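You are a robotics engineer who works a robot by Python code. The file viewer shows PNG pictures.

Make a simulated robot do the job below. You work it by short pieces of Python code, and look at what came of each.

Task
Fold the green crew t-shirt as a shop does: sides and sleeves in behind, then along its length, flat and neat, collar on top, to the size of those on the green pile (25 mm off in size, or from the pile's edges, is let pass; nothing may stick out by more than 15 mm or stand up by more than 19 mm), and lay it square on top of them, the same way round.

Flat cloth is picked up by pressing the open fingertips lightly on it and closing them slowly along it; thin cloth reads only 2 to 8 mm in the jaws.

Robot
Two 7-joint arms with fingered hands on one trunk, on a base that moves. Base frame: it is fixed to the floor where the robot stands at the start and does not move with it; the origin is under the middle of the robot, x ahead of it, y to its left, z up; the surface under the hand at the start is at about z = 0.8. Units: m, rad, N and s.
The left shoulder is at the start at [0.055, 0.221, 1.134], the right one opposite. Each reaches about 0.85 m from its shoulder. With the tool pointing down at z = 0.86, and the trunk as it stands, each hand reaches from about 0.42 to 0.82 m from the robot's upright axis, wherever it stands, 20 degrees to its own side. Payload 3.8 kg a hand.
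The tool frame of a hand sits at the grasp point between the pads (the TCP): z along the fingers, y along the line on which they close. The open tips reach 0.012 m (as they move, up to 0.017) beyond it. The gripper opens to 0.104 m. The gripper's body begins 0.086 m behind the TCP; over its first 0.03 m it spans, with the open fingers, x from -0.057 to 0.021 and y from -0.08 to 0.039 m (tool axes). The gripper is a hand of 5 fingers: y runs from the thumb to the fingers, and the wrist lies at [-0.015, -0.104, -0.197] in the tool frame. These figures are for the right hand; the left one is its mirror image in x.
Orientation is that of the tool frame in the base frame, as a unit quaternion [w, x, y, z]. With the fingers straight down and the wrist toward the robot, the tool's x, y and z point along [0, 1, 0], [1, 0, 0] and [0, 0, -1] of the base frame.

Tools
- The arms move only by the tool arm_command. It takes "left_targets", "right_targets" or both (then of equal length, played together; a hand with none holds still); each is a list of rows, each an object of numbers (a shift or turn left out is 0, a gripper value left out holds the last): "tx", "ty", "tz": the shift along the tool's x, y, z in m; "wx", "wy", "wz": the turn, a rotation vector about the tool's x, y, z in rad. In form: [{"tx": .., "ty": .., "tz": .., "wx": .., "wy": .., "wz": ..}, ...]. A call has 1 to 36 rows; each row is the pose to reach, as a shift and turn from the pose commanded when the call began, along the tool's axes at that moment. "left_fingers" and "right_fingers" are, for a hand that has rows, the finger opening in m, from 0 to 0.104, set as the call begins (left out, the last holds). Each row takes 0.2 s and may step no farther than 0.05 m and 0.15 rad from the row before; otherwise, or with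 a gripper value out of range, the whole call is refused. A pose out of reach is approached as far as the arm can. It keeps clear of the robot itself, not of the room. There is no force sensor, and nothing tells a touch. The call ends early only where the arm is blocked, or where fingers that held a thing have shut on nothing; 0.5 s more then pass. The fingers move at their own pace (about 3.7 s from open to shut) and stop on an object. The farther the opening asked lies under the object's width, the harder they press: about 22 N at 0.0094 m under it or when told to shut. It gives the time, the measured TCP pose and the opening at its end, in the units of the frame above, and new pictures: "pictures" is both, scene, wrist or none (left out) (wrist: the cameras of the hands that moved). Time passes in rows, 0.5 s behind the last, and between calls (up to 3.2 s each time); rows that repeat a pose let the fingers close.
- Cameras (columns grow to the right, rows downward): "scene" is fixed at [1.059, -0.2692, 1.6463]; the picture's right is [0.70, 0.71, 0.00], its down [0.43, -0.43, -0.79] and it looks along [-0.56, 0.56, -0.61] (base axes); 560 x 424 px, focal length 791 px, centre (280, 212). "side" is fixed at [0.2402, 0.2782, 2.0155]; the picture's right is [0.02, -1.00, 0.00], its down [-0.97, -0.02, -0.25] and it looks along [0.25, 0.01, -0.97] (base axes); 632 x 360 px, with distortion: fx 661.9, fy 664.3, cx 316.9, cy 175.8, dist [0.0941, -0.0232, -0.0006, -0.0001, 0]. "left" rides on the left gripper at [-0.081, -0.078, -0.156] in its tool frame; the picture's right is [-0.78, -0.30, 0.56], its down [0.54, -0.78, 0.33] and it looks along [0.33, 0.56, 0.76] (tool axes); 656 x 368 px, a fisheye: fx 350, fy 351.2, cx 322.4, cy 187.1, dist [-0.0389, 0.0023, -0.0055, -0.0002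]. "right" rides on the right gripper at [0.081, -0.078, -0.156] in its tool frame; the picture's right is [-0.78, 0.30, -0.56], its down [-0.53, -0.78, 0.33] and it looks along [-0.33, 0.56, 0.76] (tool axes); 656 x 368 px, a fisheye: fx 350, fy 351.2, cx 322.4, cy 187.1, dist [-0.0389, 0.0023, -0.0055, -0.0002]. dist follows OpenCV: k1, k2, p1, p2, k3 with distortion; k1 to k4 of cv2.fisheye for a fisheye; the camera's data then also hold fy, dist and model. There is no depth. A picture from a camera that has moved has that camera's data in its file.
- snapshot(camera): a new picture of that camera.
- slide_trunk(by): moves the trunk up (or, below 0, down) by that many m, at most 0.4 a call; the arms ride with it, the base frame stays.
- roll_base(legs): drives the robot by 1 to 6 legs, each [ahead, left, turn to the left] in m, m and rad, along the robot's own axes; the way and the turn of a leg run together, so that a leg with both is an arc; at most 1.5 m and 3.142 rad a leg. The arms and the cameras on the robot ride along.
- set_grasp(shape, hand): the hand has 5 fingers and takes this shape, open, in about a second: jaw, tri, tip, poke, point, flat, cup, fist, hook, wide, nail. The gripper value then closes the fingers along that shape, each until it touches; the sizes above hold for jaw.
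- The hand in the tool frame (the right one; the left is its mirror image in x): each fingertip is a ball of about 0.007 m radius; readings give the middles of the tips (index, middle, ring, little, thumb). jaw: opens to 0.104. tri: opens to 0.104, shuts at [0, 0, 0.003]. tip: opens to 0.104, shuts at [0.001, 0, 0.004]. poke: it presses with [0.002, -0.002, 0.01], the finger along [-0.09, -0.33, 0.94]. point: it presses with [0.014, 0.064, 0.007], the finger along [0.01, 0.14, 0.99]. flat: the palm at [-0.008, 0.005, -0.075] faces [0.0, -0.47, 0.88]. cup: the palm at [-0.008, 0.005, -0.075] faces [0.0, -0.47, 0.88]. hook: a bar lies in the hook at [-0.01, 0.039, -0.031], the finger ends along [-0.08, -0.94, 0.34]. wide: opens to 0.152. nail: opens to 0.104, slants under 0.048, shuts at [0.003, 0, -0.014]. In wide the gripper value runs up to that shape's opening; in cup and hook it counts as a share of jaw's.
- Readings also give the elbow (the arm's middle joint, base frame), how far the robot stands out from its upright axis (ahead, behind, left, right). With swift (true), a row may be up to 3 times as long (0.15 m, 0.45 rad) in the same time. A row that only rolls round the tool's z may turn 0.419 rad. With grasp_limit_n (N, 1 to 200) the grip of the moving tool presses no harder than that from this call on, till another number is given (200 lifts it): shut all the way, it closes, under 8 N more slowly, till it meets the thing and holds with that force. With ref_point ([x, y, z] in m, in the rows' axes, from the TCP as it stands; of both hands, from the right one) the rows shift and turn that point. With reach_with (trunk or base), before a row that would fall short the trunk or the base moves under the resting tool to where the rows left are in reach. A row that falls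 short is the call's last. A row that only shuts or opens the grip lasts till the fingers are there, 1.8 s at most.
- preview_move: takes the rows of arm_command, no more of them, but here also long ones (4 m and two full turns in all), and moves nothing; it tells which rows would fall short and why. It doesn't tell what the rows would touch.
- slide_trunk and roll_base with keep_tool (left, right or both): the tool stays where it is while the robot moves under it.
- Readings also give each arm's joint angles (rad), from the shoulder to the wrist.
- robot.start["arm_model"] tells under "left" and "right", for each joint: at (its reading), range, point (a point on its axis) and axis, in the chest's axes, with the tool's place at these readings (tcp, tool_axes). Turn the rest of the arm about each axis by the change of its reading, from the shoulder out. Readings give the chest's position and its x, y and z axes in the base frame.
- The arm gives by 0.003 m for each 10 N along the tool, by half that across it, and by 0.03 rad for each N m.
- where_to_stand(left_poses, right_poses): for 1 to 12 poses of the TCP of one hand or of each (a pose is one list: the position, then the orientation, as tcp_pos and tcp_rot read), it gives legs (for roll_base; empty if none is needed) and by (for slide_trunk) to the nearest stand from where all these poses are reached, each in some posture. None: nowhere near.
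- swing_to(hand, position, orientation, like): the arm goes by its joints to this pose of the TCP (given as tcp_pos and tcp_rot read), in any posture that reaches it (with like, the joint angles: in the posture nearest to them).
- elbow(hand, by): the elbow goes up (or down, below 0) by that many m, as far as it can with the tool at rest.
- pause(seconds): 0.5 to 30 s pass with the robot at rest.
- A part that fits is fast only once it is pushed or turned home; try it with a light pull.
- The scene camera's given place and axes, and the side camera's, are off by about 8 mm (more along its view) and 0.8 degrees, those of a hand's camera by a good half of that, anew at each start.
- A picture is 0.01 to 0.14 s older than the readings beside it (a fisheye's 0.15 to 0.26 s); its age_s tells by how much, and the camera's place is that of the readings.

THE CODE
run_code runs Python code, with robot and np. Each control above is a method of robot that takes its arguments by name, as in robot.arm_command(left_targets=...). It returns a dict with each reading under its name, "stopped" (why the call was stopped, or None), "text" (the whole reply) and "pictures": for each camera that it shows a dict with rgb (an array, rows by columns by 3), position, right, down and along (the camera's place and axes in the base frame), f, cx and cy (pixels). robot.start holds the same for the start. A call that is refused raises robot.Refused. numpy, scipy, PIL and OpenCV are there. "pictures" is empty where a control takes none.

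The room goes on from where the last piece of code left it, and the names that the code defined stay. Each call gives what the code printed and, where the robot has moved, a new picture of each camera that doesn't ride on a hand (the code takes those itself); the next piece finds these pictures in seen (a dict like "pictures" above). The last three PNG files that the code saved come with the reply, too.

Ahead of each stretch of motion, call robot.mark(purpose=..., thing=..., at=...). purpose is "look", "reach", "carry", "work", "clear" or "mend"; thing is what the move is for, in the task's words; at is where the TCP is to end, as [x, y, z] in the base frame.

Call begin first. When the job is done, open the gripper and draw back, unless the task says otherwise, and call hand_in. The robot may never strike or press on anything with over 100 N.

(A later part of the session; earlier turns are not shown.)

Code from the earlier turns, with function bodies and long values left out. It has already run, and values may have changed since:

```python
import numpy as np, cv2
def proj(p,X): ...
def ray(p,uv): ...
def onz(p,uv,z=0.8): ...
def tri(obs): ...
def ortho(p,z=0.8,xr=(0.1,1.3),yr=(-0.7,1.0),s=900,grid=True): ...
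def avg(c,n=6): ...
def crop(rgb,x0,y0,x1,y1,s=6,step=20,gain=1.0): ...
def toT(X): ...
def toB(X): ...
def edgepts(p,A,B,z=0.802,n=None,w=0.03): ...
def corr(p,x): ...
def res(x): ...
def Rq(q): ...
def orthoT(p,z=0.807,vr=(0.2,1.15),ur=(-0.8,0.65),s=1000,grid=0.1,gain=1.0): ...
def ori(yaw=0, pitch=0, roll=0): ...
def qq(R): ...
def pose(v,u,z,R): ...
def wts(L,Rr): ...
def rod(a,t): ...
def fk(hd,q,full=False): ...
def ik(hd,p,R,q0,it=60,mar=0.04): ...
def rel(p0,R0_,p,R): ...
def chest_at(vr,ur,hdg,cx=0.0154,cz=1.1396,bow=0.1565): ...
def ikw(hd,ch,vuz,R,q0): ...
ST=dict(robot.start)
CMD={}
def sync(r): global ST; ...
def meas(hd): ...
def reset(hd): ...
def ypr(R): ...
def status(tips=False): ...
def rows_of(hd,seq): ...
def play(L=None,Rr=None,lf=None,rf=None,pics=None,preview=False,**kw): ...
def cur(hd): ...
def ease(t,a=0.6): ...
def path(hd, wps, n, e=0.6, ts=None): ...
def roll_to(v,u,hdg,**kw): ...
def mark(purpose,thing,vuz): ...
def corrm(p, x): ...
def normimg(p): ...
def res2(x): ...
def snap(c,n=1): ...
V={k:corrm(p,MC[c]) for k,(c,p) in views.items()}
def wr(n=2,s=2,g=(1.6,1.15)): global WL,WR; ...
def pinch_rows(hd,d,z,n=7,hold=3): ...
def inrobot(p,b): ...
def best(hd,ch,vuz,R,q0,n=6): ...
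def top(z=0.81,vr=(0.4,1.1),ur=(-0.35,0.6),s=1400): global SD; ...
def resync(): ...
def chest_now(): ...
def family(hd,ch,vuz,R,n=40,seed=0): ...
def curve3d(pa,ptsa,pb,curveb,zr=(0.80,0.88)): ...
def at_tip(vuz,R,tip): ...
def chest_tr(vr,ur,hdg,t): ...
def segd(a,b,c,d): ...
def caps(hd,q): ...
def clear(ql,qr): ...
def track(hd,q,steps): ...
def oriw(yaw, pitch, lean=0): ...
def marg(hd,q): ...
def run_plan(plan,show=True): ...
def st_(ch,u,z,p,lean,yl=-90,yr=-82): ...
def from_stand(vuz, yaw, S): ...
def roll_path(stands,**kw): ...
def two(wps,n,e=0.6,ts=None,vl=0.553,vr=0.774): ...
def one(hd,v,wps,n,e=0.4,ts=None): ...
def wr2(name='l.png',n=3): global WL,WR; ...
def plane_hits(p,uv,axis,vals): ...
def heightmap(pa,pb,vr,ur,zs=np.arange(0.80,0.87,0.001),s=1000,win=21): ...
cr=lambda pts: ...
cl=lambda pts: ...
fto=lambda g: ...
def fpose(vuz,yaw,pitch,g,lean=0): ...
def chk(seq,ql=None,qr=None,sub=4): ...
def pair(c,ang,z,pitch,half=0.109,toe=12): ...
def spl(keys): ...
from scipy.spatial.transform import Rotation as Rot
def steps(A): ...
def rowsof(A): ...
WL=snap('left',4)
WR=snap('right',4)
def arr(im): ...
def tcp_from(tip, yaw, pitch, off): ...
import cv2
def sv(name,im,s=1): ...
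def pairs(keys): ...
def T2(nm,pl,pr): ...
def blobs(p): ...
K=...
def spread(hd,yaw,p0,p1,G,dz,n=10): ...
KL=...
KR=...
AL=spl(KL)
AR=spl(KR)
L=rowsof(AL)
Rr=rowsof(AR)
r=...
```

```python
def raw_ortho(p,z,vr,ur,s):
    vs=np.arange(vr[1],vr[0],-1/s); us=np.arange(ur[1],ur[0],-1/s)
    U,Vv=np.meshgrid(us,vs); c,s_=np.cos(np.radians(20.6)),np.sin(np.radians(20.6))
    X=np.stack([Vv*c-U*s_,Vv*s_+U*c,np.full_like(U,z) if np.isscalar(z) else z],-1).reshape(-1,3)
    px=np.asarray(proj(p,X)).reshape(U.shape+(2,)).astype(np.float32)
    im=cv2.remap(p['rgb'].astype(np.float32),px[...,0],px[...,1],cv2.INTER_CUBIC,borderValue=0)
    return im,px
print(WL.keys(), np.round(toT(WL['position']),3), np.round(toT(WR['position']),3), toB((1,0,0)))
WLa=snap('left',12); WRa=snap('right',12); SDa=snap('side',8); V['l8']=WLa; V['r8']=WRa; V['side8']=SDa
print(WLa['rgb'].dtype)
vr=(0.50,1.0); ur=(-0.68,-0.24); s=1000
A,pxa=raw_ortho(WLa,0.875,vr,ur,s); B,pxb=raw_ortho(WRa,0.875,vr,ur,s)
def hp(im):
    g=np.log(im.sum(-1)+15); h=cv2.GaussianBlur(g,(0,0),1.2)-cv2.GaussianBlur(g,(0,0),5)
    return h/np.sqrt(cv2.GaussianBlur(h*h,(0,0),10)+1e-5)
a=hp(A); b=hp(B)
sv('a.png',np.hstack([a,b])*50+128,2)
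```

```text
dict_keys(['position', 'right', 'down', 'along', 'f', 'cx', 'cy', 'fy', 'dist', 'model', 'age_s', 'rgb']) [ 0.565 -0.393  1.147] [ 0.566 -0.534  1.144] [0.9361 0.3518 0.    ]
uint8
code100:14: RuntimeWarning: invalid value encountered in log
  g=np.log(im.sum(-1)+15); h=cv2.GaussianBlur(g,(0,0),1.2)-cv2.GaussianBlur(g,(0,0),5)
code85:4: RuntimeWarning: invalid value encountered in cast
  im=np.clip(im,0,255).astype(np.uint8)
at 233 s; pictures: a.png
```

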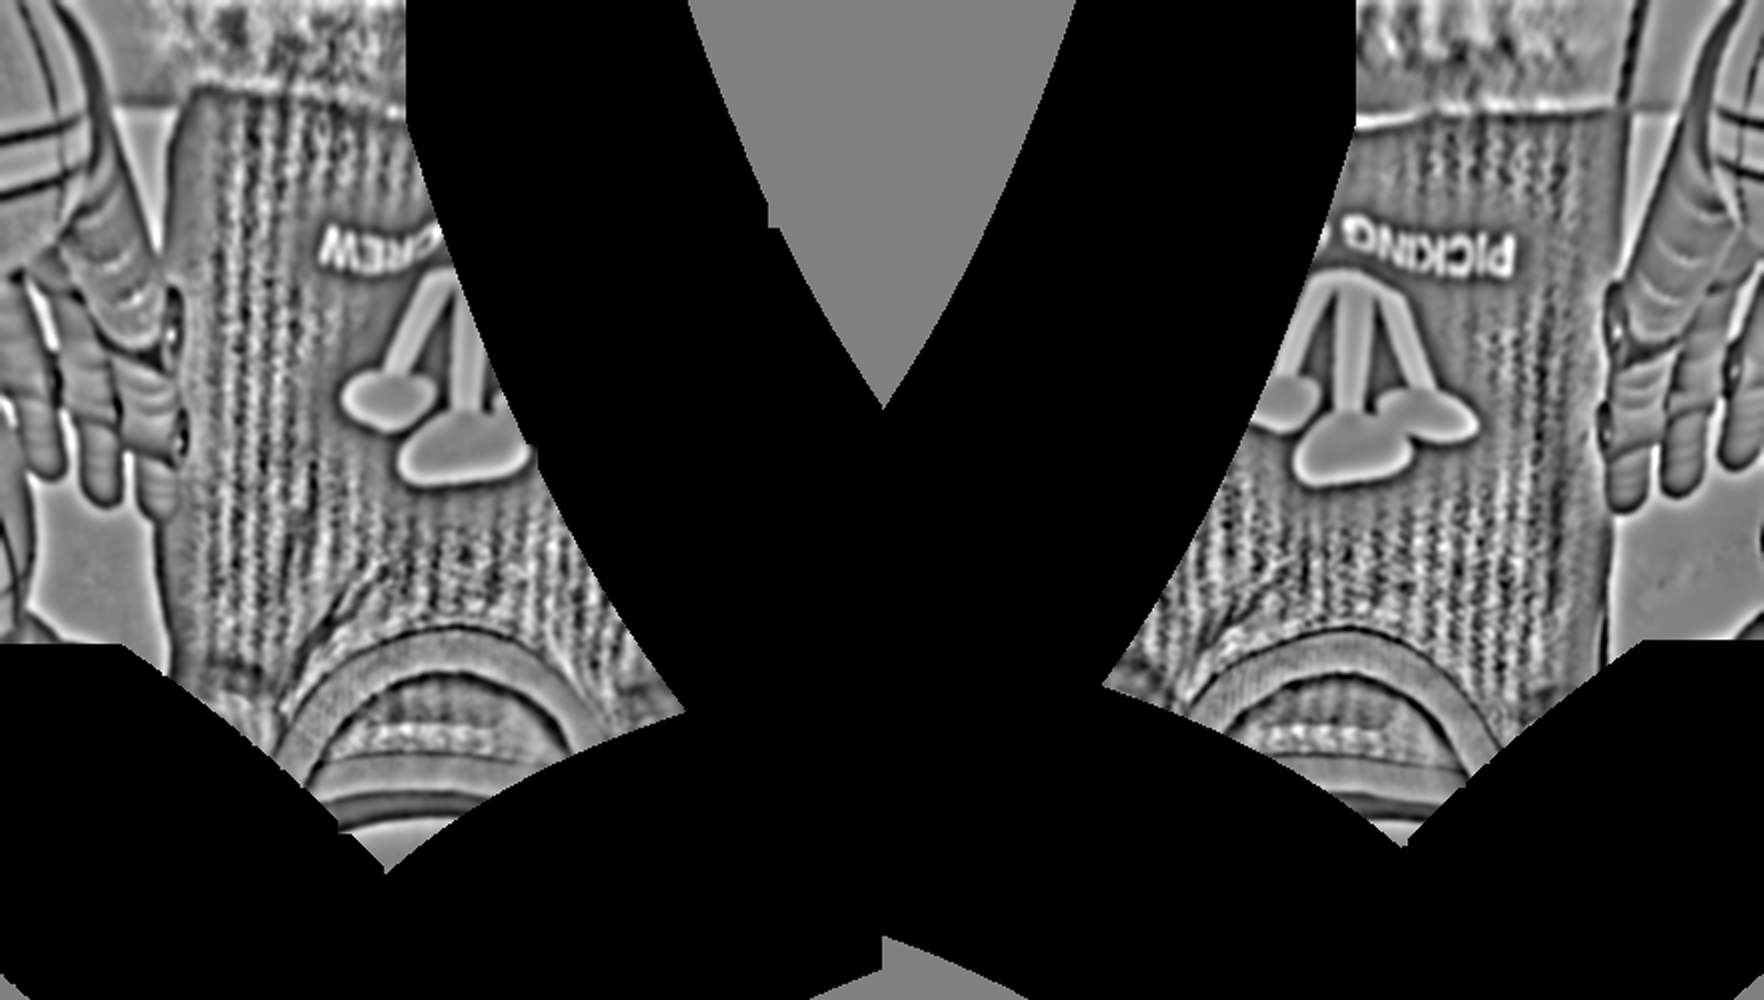

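```python
from scipy.optimize import least_squares
def feat(p):
    rgb=p['rgb'].astype(np.float32); g=np.log(rgb.sum(-1)+15)
    cloth=((rgb[...,1]>rgb[...,0]*1.25)&(rgb[...,1]>rgb[...,2]*1.15)).astype(np.float32)
    q=dict(p); q['g']=g; q['cl']=cloth; return q
def warp(p,z,vr,ur,s=1000):
    vs=np.arange(vr[1],vr[0],-1/s); us=np.arange(ur[1],ur[0],-1/s)
    U,Vv=np.meshgrid(us,vs); c,s_=np.cos(np.radians(20.6)),np.sin(np.radians(20.6))
    X=np.stack([Vv*c-U*s_,Vv*s_+U*c,np.zeros_like(U)+z],-1).reshape(-1,3)
    px=np.asarray(proj(p,X)).reshape(U.shape+(2,)).astype(np.float32)
    g=cv2.remap(p['g'],px[...,0],px[...,1],cv2.INTER_CUBIC,borderMode=cv2.BORDER_REPLICATE)
    H,W=p['g'].shape; ok=(px[...,0]>1)&(px[...,0]<W-2)&(px[...,1]>1)&(px[...,1]<H-2)
    h=cv2.GaussianBlur(g,(0,0),1.1)-cv2.GaussianBlur(g,(0,0),4)
    h=h/np.sqrt(cv2.GaussianBlur(h*h,(0,0),3)+2e-5)
    return h*ok,ok,px
FL=feat(WLa); FR=feat(WRa)
a,oka,pxa=warp(FL,0.875,vr,ur); b,okb,pxb=warp(FR,0.875,vr,ur)
M=[]
for y in range(50,430,12):
    for x in range(90,360,12):
        w=13
        if not (oka[y-w:y+w+1,x-w:x+w+1].all() and okb[y-w-4:y+w+5,x-w-12:x+w+13].all()): continue
        R_=cv2.matchTemplate(b[y-w-6:y+w+7,x-w-16:x+w+30].astype(np.float32),a[y-w:y+w+1,x-w:x+w+1].astype(np.float32),cv2.TM_CCOEFF_NORMED)
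        j,i=np.unravel_index(R_.argmax(),R_.shape)
        if R_[j,i]>0.62 and 0<j<R_.shape[0]-1 and 0<i<R_.shape[1]-1:
            dy=(R_[j-1,i]-R_[j+1,i])/(2*(R_[j-1,i]-2*R_[j,i]+R_[j+1,i])); dx=(R_[j,i-1]-R_[j,i+1])/(2*(R_[j,i-1]-2*R_[j,i]+R_[j,i+1]))
            M.append((x,y,i+dx-16,j+dy-6,R_[j,i]))
M=np.array(M); print(len(M))
for y in range(50,430,12):
    row={int(m[0]):m for m in M if m[1]==y}
    print('%.3f'%(1.0-y/1000),' '.join(('%3.0f/%-2.0f'%(row[x][2],row[x][3]) if x in row else '   .  ') for x in range(90,360,12)))
```

```text
405
0.950    .      .      .      .      .      .      .      .      .      .    18/3   12/2    5/2  -11/2     .      .      .      .      .      .      .      .      .  
0.938    .      .      .      .      .      .      .      .      .      .    18/2   17/2    5/1    4/1    3/1     .      .      .      .      .      .      .      .  
0.926    .      .      .      .      .      .      .      .      .     4/1   18/2    6/0    6/0    4/0    4/0     .      .      .      .      .      .      .      .  
0.914    .      .      .      .      .      .      .      .    18/-2  19/-2   6/1    6/1    6/-1   4/-0   4/-0    .      .      .      .      .      .      .      .  
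0.902    .      .      .      .      .      .      .      .     5/2    6/2    7/1    6/0    4/1    3/1    4/1    4/1     .      .      .      .      .      .      .  
0.890    .      .      .      .      .      .      .      .     6/1    7/1     .     3/2    2/1    3/1    4/1    4/1     .      .      .      .      .      .      .  
0.878    .      .      .      .      .      .      .     7/1    7/1    7/1    2/2    2/1    2/1    4/1    5/1    5/1    5/1     .      .      .      .      .      .  
0.866    .      .      .      .      .      .      .     7/1    7/1    7/0    1/2    2/1    1/1    4/1    5/1    6/0    6/0     .      .      .      .      .      .  
0.854    .      .      .      .      .      .     7/1    7/1    7/0    3/1    1/2    0/1    0/0    2/0    3/0    5/0    6/-0    .      .      .      .      .      .  
0.842    .      .      .      .      .      .     7/1    7/1     .     5/-5   2/-0  -0/2    1/-1   1/-2   3/-1   5/1    7/0    7/-0    .      .      .      .      .  
0.830    .      .      .      .      .      .     8/1   -5/5     .     5/-5   1/3    0/3    1/-2   1/-5   2/-4   5/2    7/0    8/0     .      .      .      .      .  
0.818    .      .      .      .      .     8/1    7/0    7/-0   4/1    3/1    2/1    1/1    1/-0    .     4/1    4/1    7/2    8/1    8/0     .      .      .      .  
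0.806    .      .      .      .      .     8/1    7/0    5/1    4/1    3/1    2/1    1/1    1/0    1/0    3/-0   4/0    6/2    8/2    9/0     .      .      .      .  
0.794    .      .      .      .     8/1    8/1    7/2    5/1    5/1    4/1    2/2    1/2    1/0    1/0    1/0    3/0    5/0    7/1    9/0     .      .      .      .  
0.782    .      .      .      .     8/1   -4/-3   6/1    5/1    5/1    6/-0   6/-1   3/0    0/0    1/-0   1/0    1/0    5/0    7/-0   9/1     .      .      .      .  
0.770    .      .      .     7/1    8/1    7/1    6/1    5/1    6/0    6/0    6/0    4/-0  -3/1    1/-0   1/0    1/0    3/0    5/0    9/1   10/0     .      .      .  
0.758    .      .      .     7/1    7/1    6/1    6/1    6/1    6/0    7/1    6/-0  15/-1   0/0   -0/0    1/0    2/0    4/0    5/1    9/1   10/1     .      .      .  
0.746    .      .     6/1    7/1    7/1    6/1    6/1    6/1    7/0    7/1     .     2/0    0/1    0/0    1/0    2/1    4/0    6/1    9/1   10/1    7/0     .      .  
0.734    .     5/1   20/3    7/0    7/0    6/0    6/0    6/0    7/0    7/1     .      .     0/1    0/0    1/1    3/1    6/0    7/1    9/1    9/1    8/0    7/1    8/5 
0.722    .     5/1    7/0    8/0    7/-0   7/-0   6/1    7/1    8/1    7/1     .      .     1/0    0/0    2/1    4/1    6/1    8/1    9/1    9/1    8/1    7/1    9/1 
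0.710    .     6/0    8/0    9/0    8/0    8/0    7/0    7/1    8/1    8/1    6/1   16/-1   2/0    1/1    2/1    4/1     .     9/1    9/1   10/1    9/1    9/1     .  
0.698    .     7/0    9/0   10/1    9/1    9/0    8/-0   7/1    7/1    8/1    7/1    5/1    3/1    2/1    3/0    4/1     .     9/1   10/1   10/1    9/1     .      .  
0.686  11/1   10/1   11/0   11/0   10/0     .      .     7/0    7/1    8/1    7/1    6/1    4/1    3/1    3/1     .      .     9/1   11/1   11/1   10/1     .      .  
0.674  11/-4  10/-1  11/-0  11/-0   0/-3    .     4/0    4/1    6/1    7/1    7/1    6/1    5/1    4/1    3/1    4/1     .      .    12/1   12/1     .      .    18/2 
0.662   9/1    7/1     .      .      .      .     4/0    4/1    7/-0   7/0    8/0    7/1    7/1    4/1    3/1    3/1     .      .    12/1   13/2     .      .    18/0 
0.650  10/1    7/-0   6/0    5/0     .     4/0    4/0    4/1    6/0    6/1    6/1    6/1    5/0    4/1    3/1    2/1     .      .      .      .     5/2     .      .  
0.638  10/-1  11/0     .      .     5/-1   4/0    4/0    5/0    6/0    6/1    6/1    5/1    5/1    4/1    3/1    1/0    2/2     .     4/1    5/1    5/1     .      .  
0.626    .      .    14/0     .      .     5/-0   4/1    6/1    6/1    6/1    5/1    5/1    4/1    4/1    5/1    3/1    1/-0   3/1     .      .      .      .      .  
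0.614  21/0     .      .      .      .      .     7/2    9/1    9/1    8/1    8/1    7/1    7/1    6/1    7/1     .      .      .      .      .      .      .      .  
0.602    .      .      .      .      .      .     8/2   12/1     .      .    23/1   15/1   12/1    8/0     .   -14/-2    .      .    28/2   26/3     .      .      .  
0.590    .      .      .      .      .      .      .      .      .      .    27/1   19/1   14/1    9/-0  -5/-2    .      .    27/3     .      .      .      .      .  
0.578    .      .      .      .      .      .      .      .    22/3   21/2     .      .    11/-0  22/0     .      .      .      .      .      .      .      .      .
at 233 s; pictures: none, as the robot has not moved
```

```python
def hmap(pl,pr,vr=(0.57,0.97),ur=(-0.63,-0.30),zs=np.arange(0.83,0.915,0.001),sig=7):
    fl,fr=feat(pl),feat(pr); C=[]
    for z in zs:
        a,oa,_=warp(fl,z,vr,ur); b,ob,_=warp(fr,z,(vr[0]-0.0007,vr[1]-0.0007),ur)
        n=min(len(a),len(b)); a,b,oa,ob=a[:n],b[:n],oa[:n],ob[:n]
        G=lambda x: cv2.GaussianBlur(x.astype(np.float32),(0,0),sig)
        c=G(a*b)/np.sqrt(G(a*a)*G(b*b)+1e-4); C.append(c*(oa&ob))
    C=np.array(C); return zs[C.argmax(0)],C.max(0)
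def show(Z,Cf,vr=(0.57,0.97),ur=(-0.63,-0.30),off=0.0,st=15,th=0.45):
    print('      '+' '.join('%4.0f'%((ur[1]-x/1000)*1000) for x in range(5,Z.shape[1],st)))
    for y in range(5,Z.shape[0],st):
        print('%.3f'%(vr[1]-y/1000),' '.join(('%4.0f'%((Z[y,x]+off-0.8)*1000) if Cf[y,x]>th else '   .') for x in range(5,Z.shape[1],st)))
Z8,C8=hmap(V['l8'],V['r8']); show(Z8,C8)
mark('work','folded green crew t-shirt: pat it flat',(0.84,-0.345,0.90))
for h in ('left','right'):
    r=robot.set_grasp(shape='flat',hand=h); sync(r)
status(True); wr()
for h in ('left','right'):
    t=np.array(ST[h+'_fingertips']); print(h,'along',np.round(t@[0,0.88,0.47],3),'normal',np.round(t@[0,-0.47,0.88],3))
```

```text
-305 -320 -335 -350 -365 -380 -395 -410 -425 -440 -455 -470 -485 -500 -515 -530 -545 -560 -575 -590 -605 -620
0.965    .    .    .    .    .   41   40   64   68   32   59   59   59   58   59   40    .    .    .    .    .    .
0.950    .    .    .    .    .   44   40   73   71   33   65   63   66   68   69   36   41    .    .    .    .    .
0.935    .    .    .    .    .   40   40   75   72   67   63   79   76   68   74   38   41   33    .    .    .    .
0.920    .    .    .    .   36    .   72   70   67   62   61   87   86   67   69   69    .    .    .    .    .    .
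0.905    .    .    .    .   37   31   68   66   62   60   64   68   69   67   67   68   32   30    .    .    .    .
0.890    .    .    .   36   34   67   63   61   60   60   68   71   69   65   64   65   66    .   30    .    .    .
0.875    .    .    .   39   31   65   63   61   61   64   68   71   68   65   63   64   62   31   31    .    .    .
0.860    .    .   36    .   66   63   62   60  114   70   72   75   72   67   64   62   61   60   30   31    .    .
0.845    .    .   35   31   65   61   59   60   63   70   73   75   72   68   65   61   59   60   30   32    .    .
0.830    .   30   33   66   63   59   59   62   66   69   73   74   72   68   66   61   58   57   60   30    .    .
0.815    .    .    .   66   61   58   60   65   67   69   72   74   73   68   66   62   58   56   60    .    .    .
0.800    .    .   67   65   60   58   61   65   65   67   71   74   74   71   67   64   60   56   57   63    .    .
0.785    .    .   68   64   60   59   63   65   64   62   65   75   75   74   72   67   62   33   56   65    .    .
0.770    .    .   67   64   60   60   63   64   63   61   64   71   76   74   71   68   34   56   56   64    .    .
0.755   37   34   68   64   61   61   63   64   61   60   69   76   76   74   70   66   61   56   57   63    .    .
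0.740   63   64   67   62   59   61   63   64   60   60   67   99   75   72   68   62   59   55   56   62   57   55
0.725   62   63   66   60   58   59   62   61   59   60   64   73   74   71   66   62   57   55   55   60   57   56
0.710   55   56   62   58   54   56   58   60   60   59   62   68   73   71   66   61   57   55   55   57   54    .
0.695   50   51   55   53   52   54   57   62   61   59   60   66   71   70   66   60   55   52   51   54    .   35
0.680   53   54   55   52   52   75   66   67   62   60   61   65   68   69   67  100   75   49   47   47    .   35
0.665    .   55   61   62   61    .   68   67   64   63   59   60   67   69   69  115   95   51   48   66    .   41
0.650    .   54   57   63   65   67   68   68   65   63   62   63   66   70   72   66    .   65   64   67   46   45
0.635    .   52  101   43    .   65   67   67   63   64   65   66   68   68   72   71   68   66   65   71    .   42
0.620   81   30    .    .   47    .   65   57   54   59   56   64   65   63   57   69    .    .    .    .    .    .
0.605    .    .    .    .    .    .   55   48   48   30   30   52   54   54   49   61    .    .    .    .    .    .
0.590    .   47   36   66    .    .    .    .    .   30   30   30   39   30   30    .    .    .    .    .    .   81
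0.575    .    .   30   30   31   35    .  108   30   30   50   64   50   30   30   30   53   30    .    .    .    .
left meas [ 0.6526 -0.335   0.9883] ypr [-15.9  -2.5   0.2] gap 0.0000 | cmd [ 0.655 -0.335  0.985] [-16.  -2.   0.]
   tips [[-0.0108, 0.0971, -0.0253], [0.0108, 0.1061, -0.0189], [0.0318, 0.0961, -0.0238], [0.0541, 0.0741, -0.0358], [-0.0397, 0.0559, -0.0464]]
right meas [ 0.6532 -0.5952  0.9869] ypr [16.3 -2.4 -0.4] gap 0.0961 | cmd [ 0.655 -0.593  0.985] [16. -2.  0.]
   tips [[0.0109, 0.0926, -0.0194], [-0.0101, 0.0996, -0.0133], [-0.0321, 0.0952, -0.0204], [-0.0532, 0.07, -0.0295], [0.0457, 0.0533, -0.0452]]
base [ 0.0901 -0.3599] -6.4 t 235.0 stopped None
left along [0.074 0.084 0.073 0.048 0.027] normal [-0.068 -0.066 -0.066 -0.066 -0.067]
right along [0.072 0.081 0.074 0.048 0.026] normal [-0.061 -0.059 -0.063 -0.059 -0.065]
at 235 s; pictures: scene, side, l.png, r.png
```

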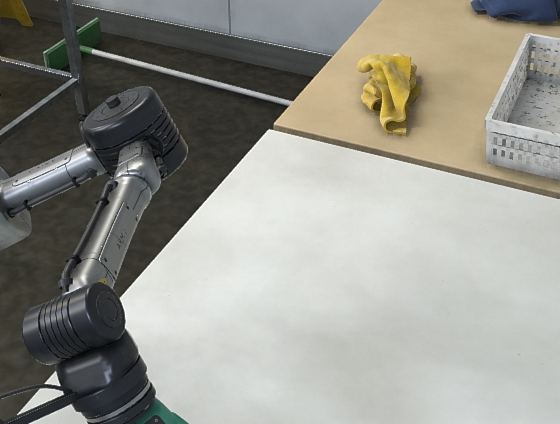

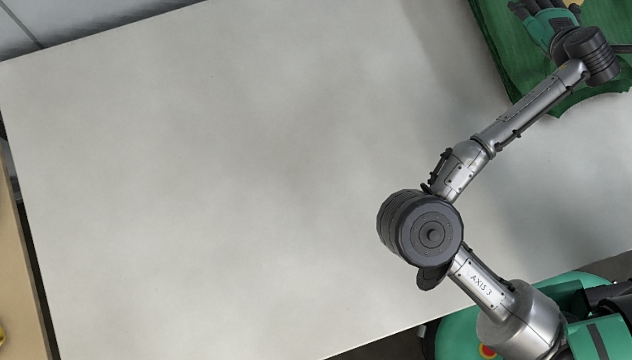

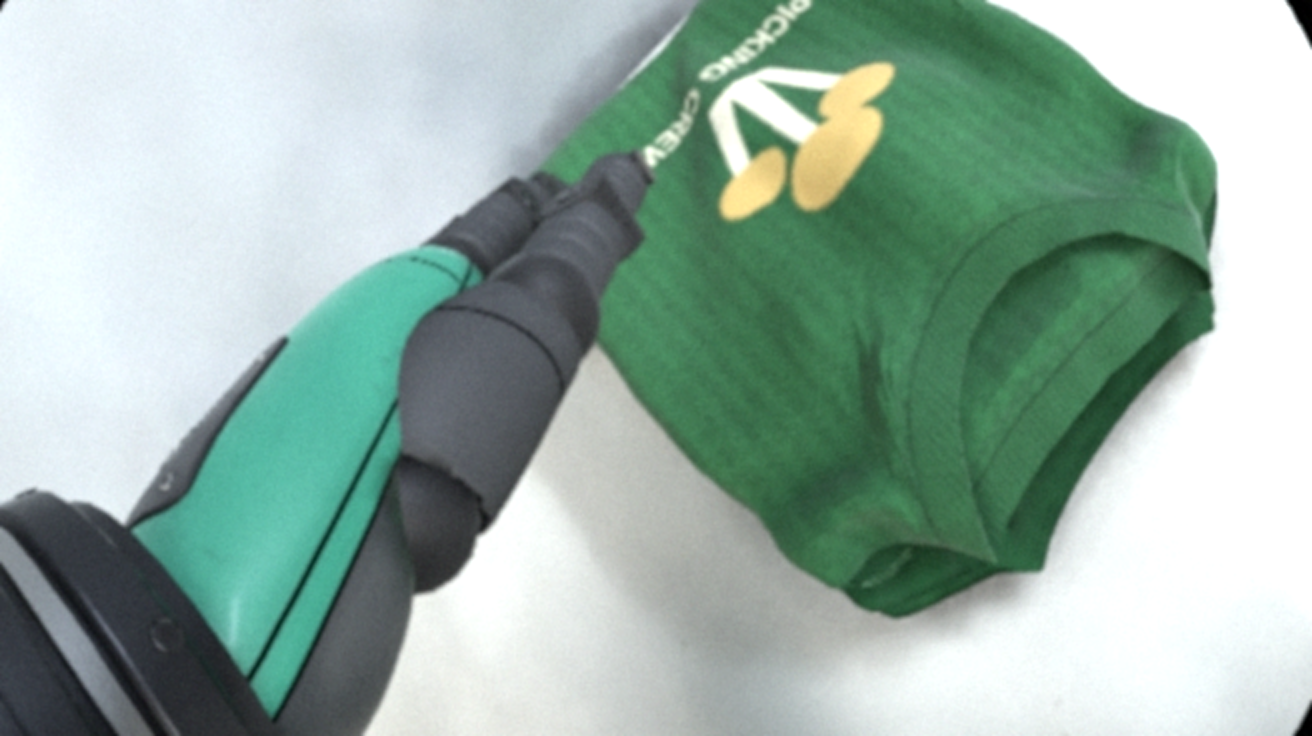

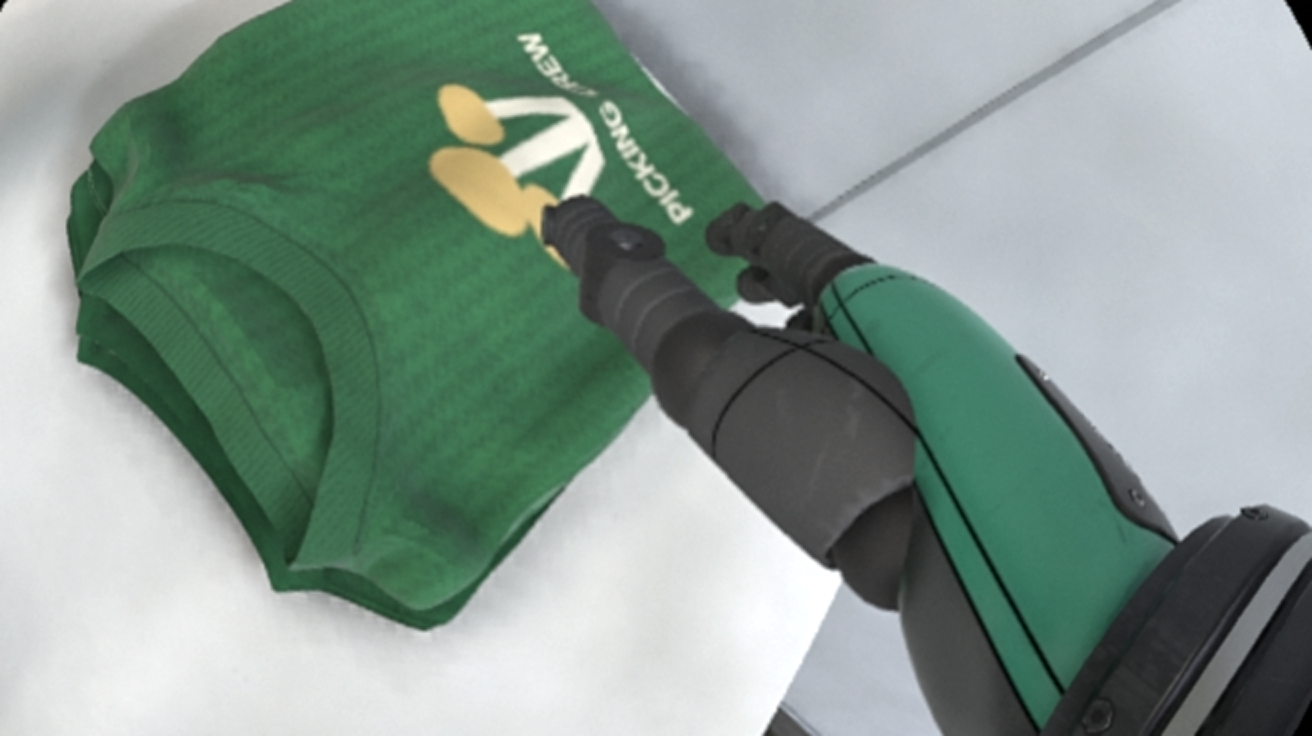

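```python
TIP={'left':np.array([0.0108,0.1061,-0.0189]),'right':np.array([-0.0108,0.1061,-0.0189])}
OFF={'left':np.array([-0.0035,0.0005,0.003]),'right':np.array([-0.0016,-0.0025,0.0012])}
def tiprows(hd,keys):
    c0=np.array(toT(CMD[hd][0])); 
    A=spl(keys); out=[]
    for v,u,z,y,p in A:
        out.append((tcp_from(np.array([v,u,z])-OFF[hd],y,p,TIP[hd]),ori(y,p)))
    return out
def tip0(hd,y,p): return tuple(np.array(toT(CMD[hd][0]))+toT(ori(y,p).apply(TIP[hd]))+OFF[hd])+(y,p)
print(tip0('left',-16,-2),tip0('right',16,-2))
KL=[(0,)+tip0('left',-16,-2),(6,0.66,-0.352,0.925,-13,-12),(9,0.633,-0.350,0.885,-12,-15),(13,0.631,-0.350,0.856,-12,-15)]
KR=[(0,)+tip0('right',16,-2),(6,0.655,-0.577,0.925,13,-12),(9,0.627,-0.577,0.885,12,-15),(13,0.625,-0.577,0.856,12,-15)]
L=tiprows('left',KL); Rr=tiprows('right',KR); print(L[-1][0],Rr[-1][0])
r=play(L,Rr,preview=True); print(r['text'][:500])
if 'short' not in r['text']:
    mark('work','folded green crew t-shirt: smooth the shoulder corners',tuple(L[-1][0]))
    r=play(L,Rr); status(True); wr()
    for h in ('left','right'):
        print(h,np.round([toT(np.array(ST[h+'_tcp_pos'])+Rot.from_quat(np.roll(ST[h+'_tcp_rot'],-1)).apply(t)) for t in ST[h+'_fingertips']],4).tolist())
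```

```text
(np.float64(0.7570386685946496), np.float64(-0.3535274923313385), np.float64(1.0031856500305254), -16, -2) (np.float64(0.7589386685946495), np.float64(-0.5764725076686614), np.float64(1.0013856500305256), 16, -2)
[ 0.5272 -0.3387  0.8622] [ 0.5193 -0.5863  0.864 ]
every row is in reach
every row is in reach
left fingertips at the last pose, as now bent (base frame): [[0.71, -0.129, 0.865], [0.714, -0.106, 0.856], [0.703, -0.086, 0.864], [0.682, -0.066, 0.881], [0.681, -0.162, 0.897]]
right fingertips at the last pose, as now bent (base frame): [[0.765, -0.31, 0.861], [0.781, -0.325, 0.852], [0.791, -0.344, 0.861], [0.784, -0.374, 0.877], [0.72, -0.297, 0.896]]
left meas [ 0.5234 -0.3387  0.8671] ypr [-11.8 -15.5   0.2] gap 0.0000 | cmd [ 0.5272 -0.3387  0.8622] [-12. -15.   0.]
   tips [[-0.0108, 0.0971, -0.0253], [0.0108, 0.1061, -0.0189], [0.0318, 0.0961, -0.0238], [0.0541, 0.0741, -0.0358], [-0.0397, 0.0559, -0.0464]]
right meas [ 0.5175 -0.5898  0.8664] ypr [ 12.1 -15.2  -0.6] gap 0.0000 | cmd [ 0.5193 -0.5863  0.864 ] [ 12. -15.   0.]
   tips [[0.0118, 0.096, -0.0237], [-0.0108, 0.1079, -0.0201], [-0.0323, 0.0982, -0.0244], [-0.0549, 0.0762, -0.0368], [0.0402, 0.057, -0.0467]]
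base [ 0.0901 -0.3599] -6.4 t 238.0 stopped None
left [[0.6194, -0.3699, 0.8655], [0.6306, -0.3502, 0.857], [0.6268, -0.3279, 0.8645], [0.6137, -0.3025, 0.882], [0.58, -0.3913, 0.8968]]
right [[0.6116, -0.5574, 0.8641], [0.6267, -0.5773, 0.8577], [0.6232, -0.6, 0.8646], [0.6103, -0.6257, 0.8825], [0.5746, -0.536, 0.8962]]
at 238 s; pictures: scene, side, l.png, r.png
```

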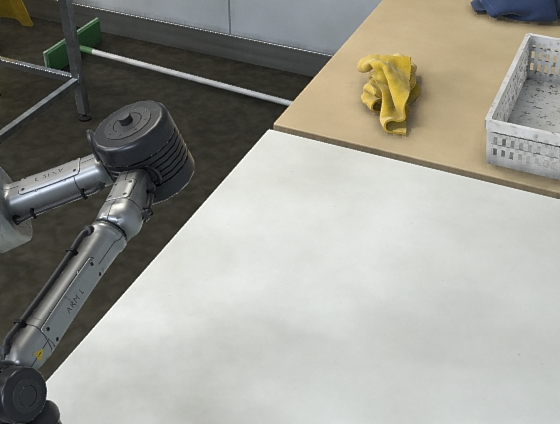

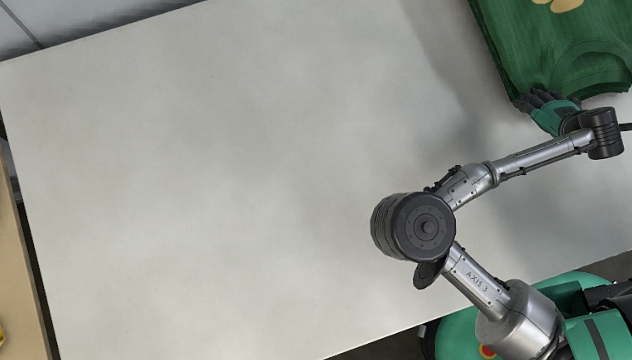

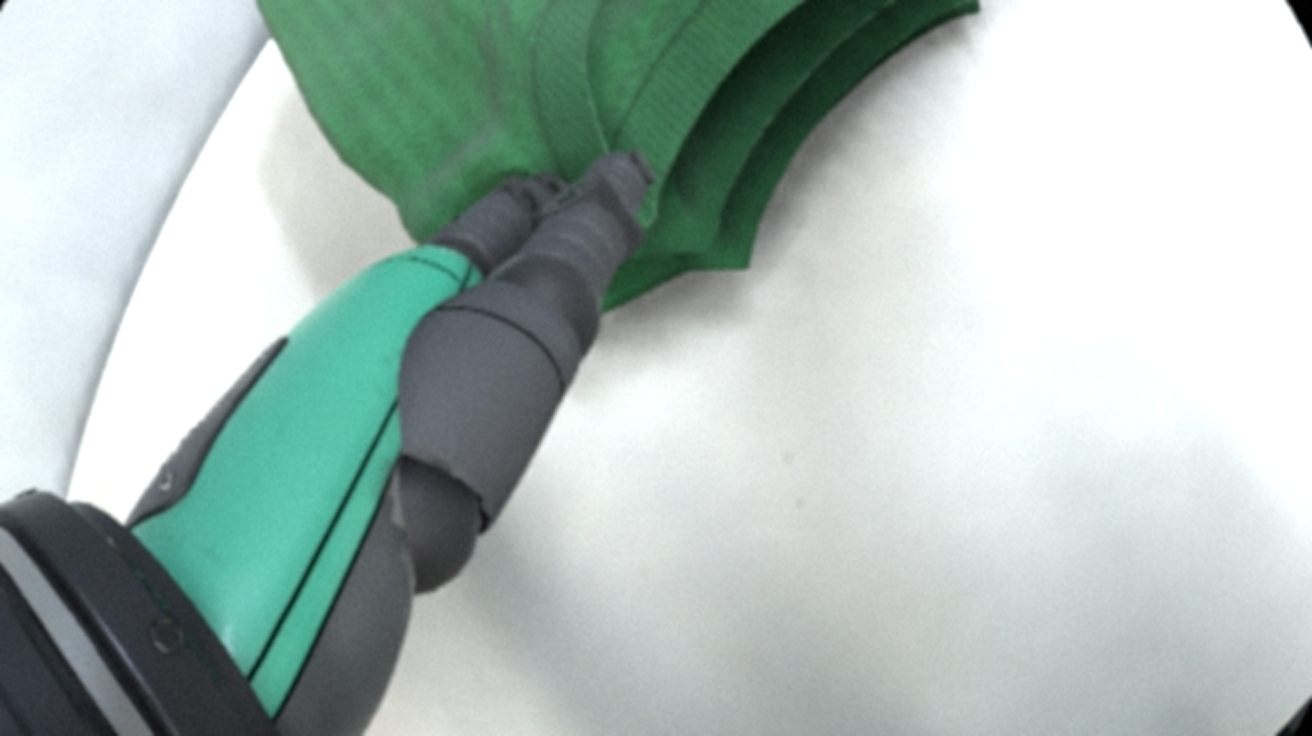

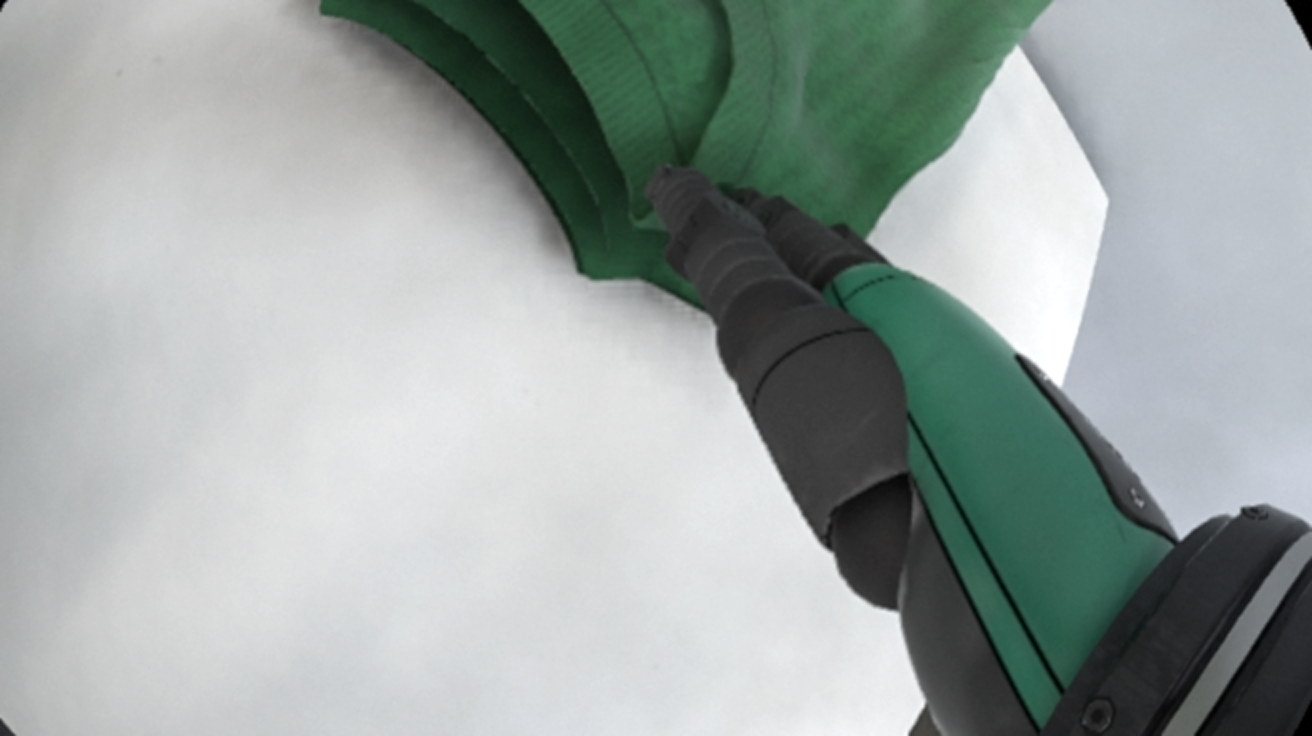

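```python
S_b=snap('side',6); WLb=WL; WRb=WR
KL=[(0,0.631,-0.350,0.856,-12,-15),(2,0.628,-0.350,0.8555,-12,-15),(7,0.617,-0.349,0.855,-12,-15)]
KR=[(0,0.625,-0.577,0.856,12,-15),(2,0.623,-0.577,0.855,12,-15),(7,0.614,-0.578,0.8545,12,-15)]
L=tiprows('left',KL); Rr=tiprows('right',KR)
r=play(L,Rr); status(True); wr()
S_a=snap('side',6)
sv('a.png',np.vstack([arr(crop(S_b['rgb'],450,0,632,125,5,20,1.7)),arr(crop(S_a['rgb'],450,0,632,125,5,20,1.7))]))
print(blobs(S_b),blobs(S_a))
```

```text
left meas [ 0.5094 -0.3374  0.8661] ypr [-11.8 -15.5   0.2] gap 0.0000 | cmd [ 0.5132 -0.3377  0.8612] [-12. -15.   0.]
   tips [[-0.0108, 0.0971, -0.0253], [0.0108, 0.1061, -0.0189], [0.0318, 0.0961, -0.0238], [0.0541, 0.0741, -0.0358], [-0.0397, 0.0559, -0.0464]]
right meas [ 0.5062 -0.5906  0.8652] ypr [ 12.1 -15.2  -0.6] gap 0.0000 | cmd [ 0.5083 -0.5873  0.8625] [ 12. -15.   0.]
   tips [[0.0118, 0.096, -0.0237], [-0.0108, 0.1079, -0.0201], [-0.0323, 0.0982, -0.0244], [-0.0549, 0.0762, -0.0368], [0.0402, 0.057, -0.0467]]
base [ 0.0901 -0.3599] -6.4 t 239.9 stopped None
[([540.9, 0.9], 44), ([564.4, 4.8], 292), ([17.0, 287.9], 5615), ([486.4, 351.7], 152)] [([540.9, 0.9], 44), ([564.4, 4.7], 290), ([17.0, 287.9], 5619), ([486.2, 352.0], 142)]
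at 240 s; pictures: scene, side, l.png, r.png, a.png
```

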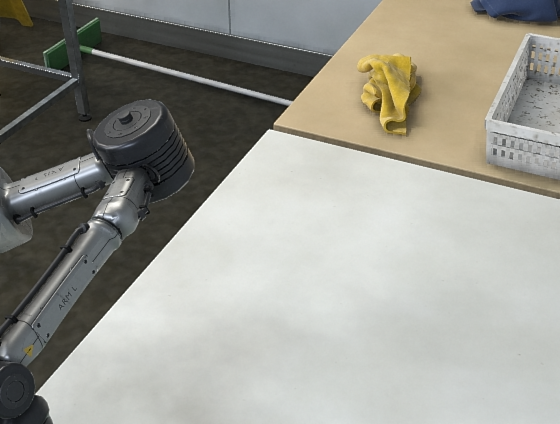

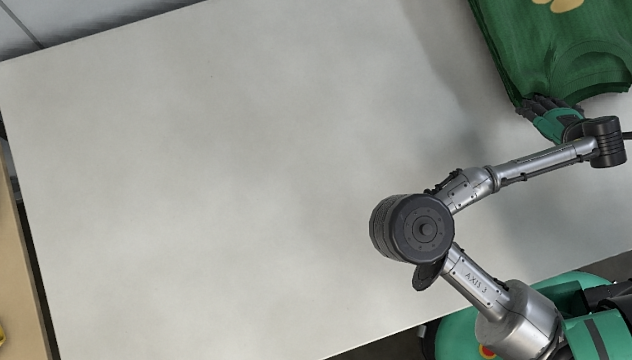

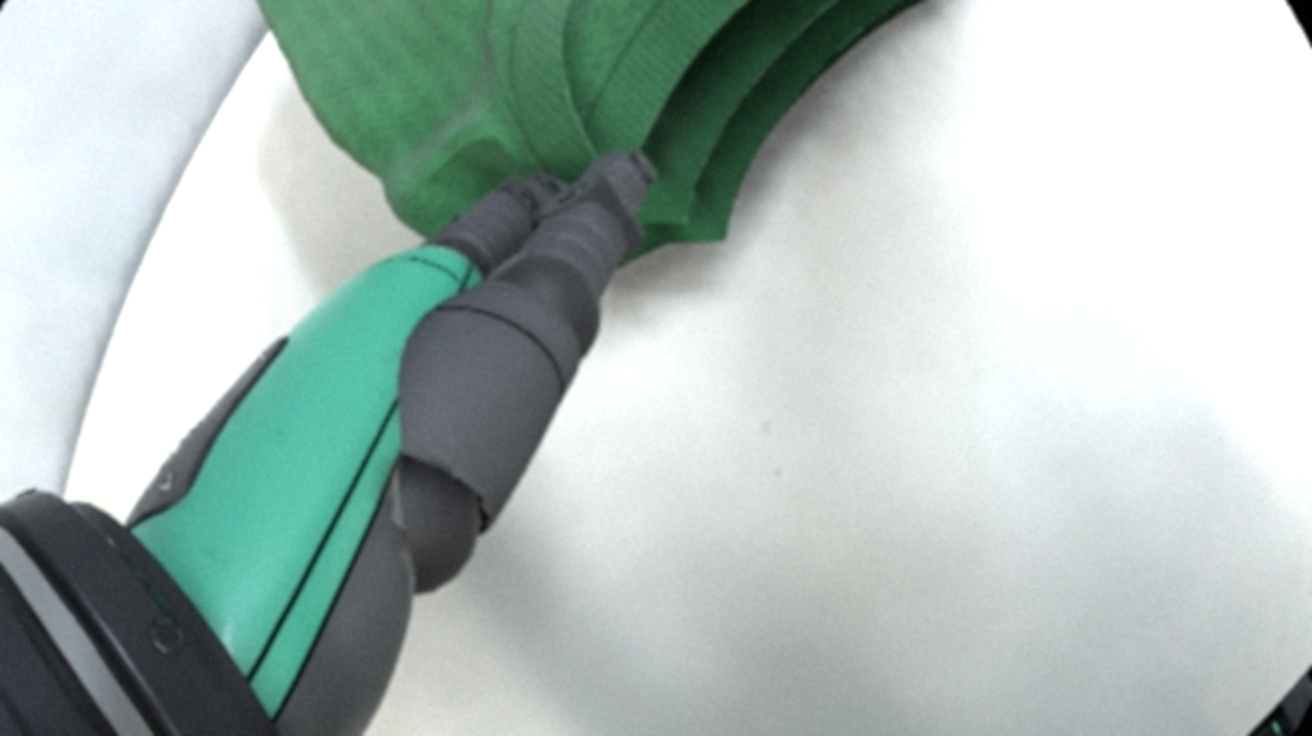

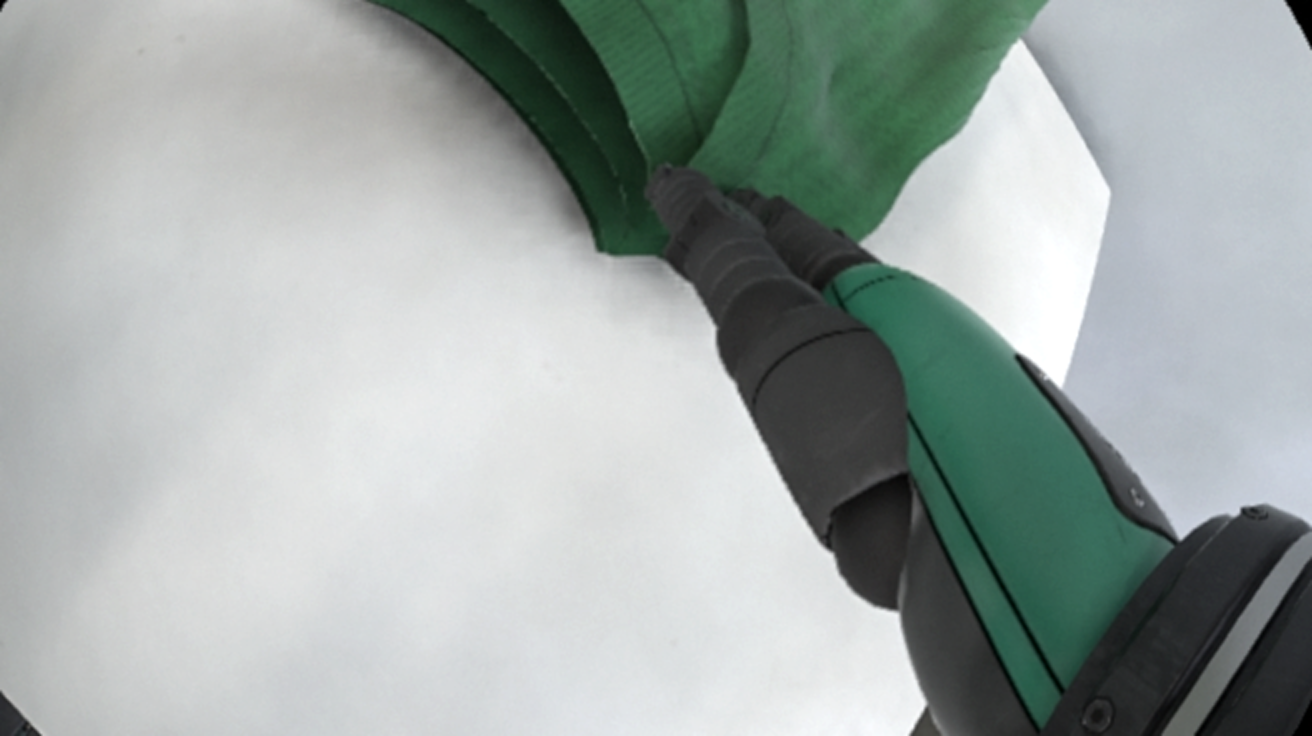

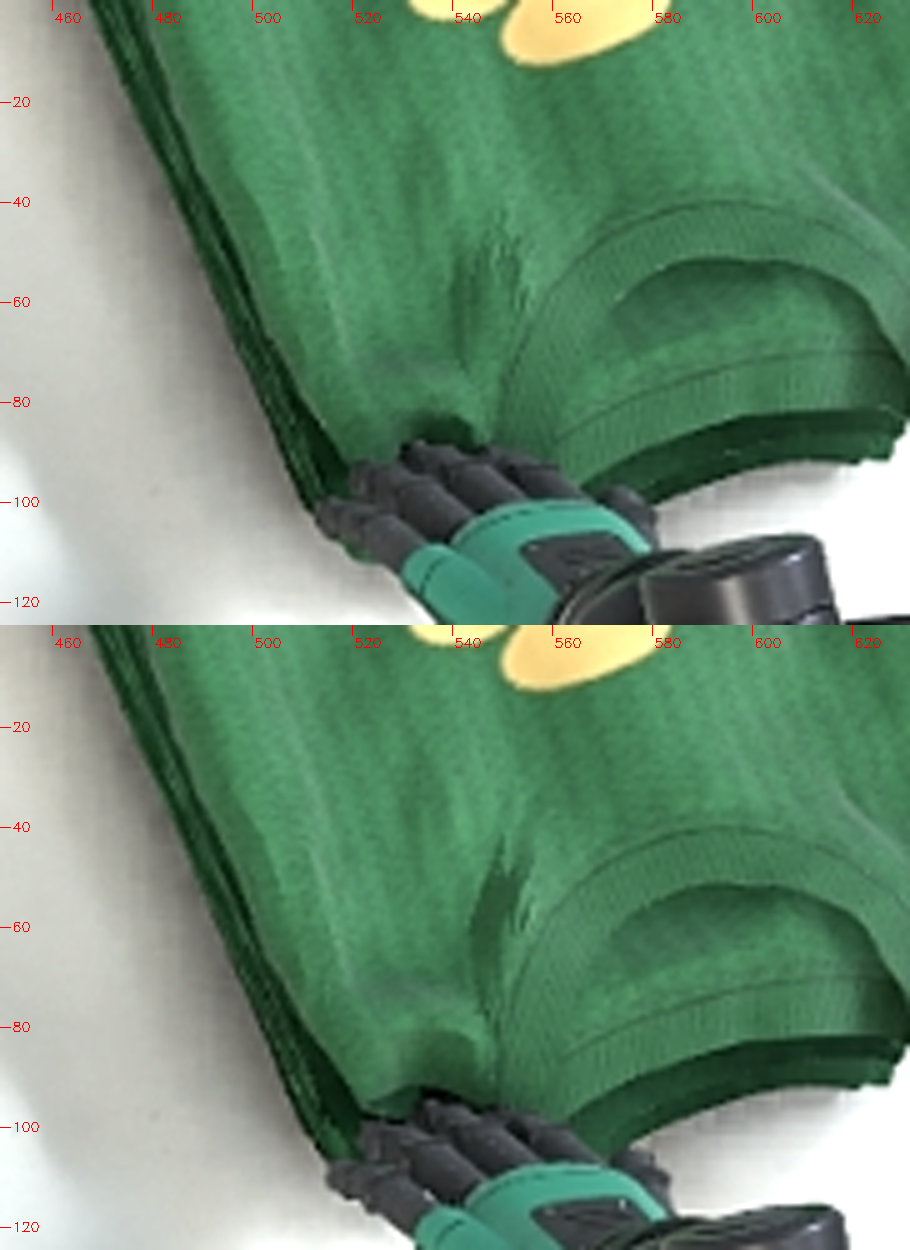

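```python
KL=[(0,0.617,-0.349,0.855,-12,-15),(2,0.613,-0.349,0.875,-12,-15),(5,0.635,-0.350,0.925,-14,-14),(10,0.77,-0.352,0.955,-21,-10),(15,0.885,-0.355,0.945,-27,-6)]
KR=[(0,0.614,-0.578,0.8545,12,-15),(2,0.611,-0.578,0.875,12,-15),(5,0.633,-0.577,0.925,14,-14),(10,0.77,-0.576,0.955,21,-10),(15,0.885,-0.575,0.945,27,-6)]
L=tiprows('left',KL); Rr=tiprows('right',KR); print(L[-1][0],Rr[-1][0])
r=play(L,Rr,preview=True); print(r['text'][:500])
if 'short' not in r['text']:
    mark('reach','folded green crew t-shirt: its fold, to pat it flat',tuple(L[-1][0]))
    r=play(L,Rr); status(); wr(8)
    SD=snap('side',4); V['l9']=WL; V['r9']=WR; V['side9']=SD
    print(np.round(toT(WL['position']),3), np.round(toT(WR['position']),3))
    a=arr(orthoT(WL,0.875,(0.65,1.0),(-0.66,-0.26),1800,0.05,1.5)); b=arr(orthoT(WR,0.875,(0.65,1.0),(-0.66,-0.26),1800,0.05,1.2)); sv('a.png',np.hstack([a,b]))
```

```text
[ 0.7878 -0.3163  0.9343] [ 0.7859 -0.6117  0.9361]
every row is in reach
every row is in reach
left fingertips at the last pose, as now bent (base frame): [[0.943, -0.042, 0.95], [0.954, -0.021, 0.943], [0.948, 0.001, 0.949], [0.93, 0.026, 0.963], [0.902, -0.066, 0.976]]
right fingertips at the last pose, as now bent (base frame): [[1.007, -0.218, 0.95], [1.031, -0.226, 0.945], [1.041, -0.246, 0.95], [1.044, -0.277, 0.965], [0.962, -0.226, 0.977]]
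left meas [ 0.785  -0.3158  0.9366] ypr [-26.9  -6.8  -0.1] gap 0.0000 | cmd [ 0.7878 -0.3163  0.9343] [-27.  -6.   0.]
right meas [ 0.7841 -0.6142  0.9373] ypr [27.1 -6.3 -0.1] gap 0.0000 | cmd [ 0.7859 -0.6117  0.9361] [27. -6.  0.]
base [ 0.0901 -0.3599] -6.4 t 243.4 stopped None
[ 0.699 -0.361  1.1  ] [ 0.697 -0.567  1.1  ]
at 243 s; pictures: scene, side, l.png, r.png, a.png
```

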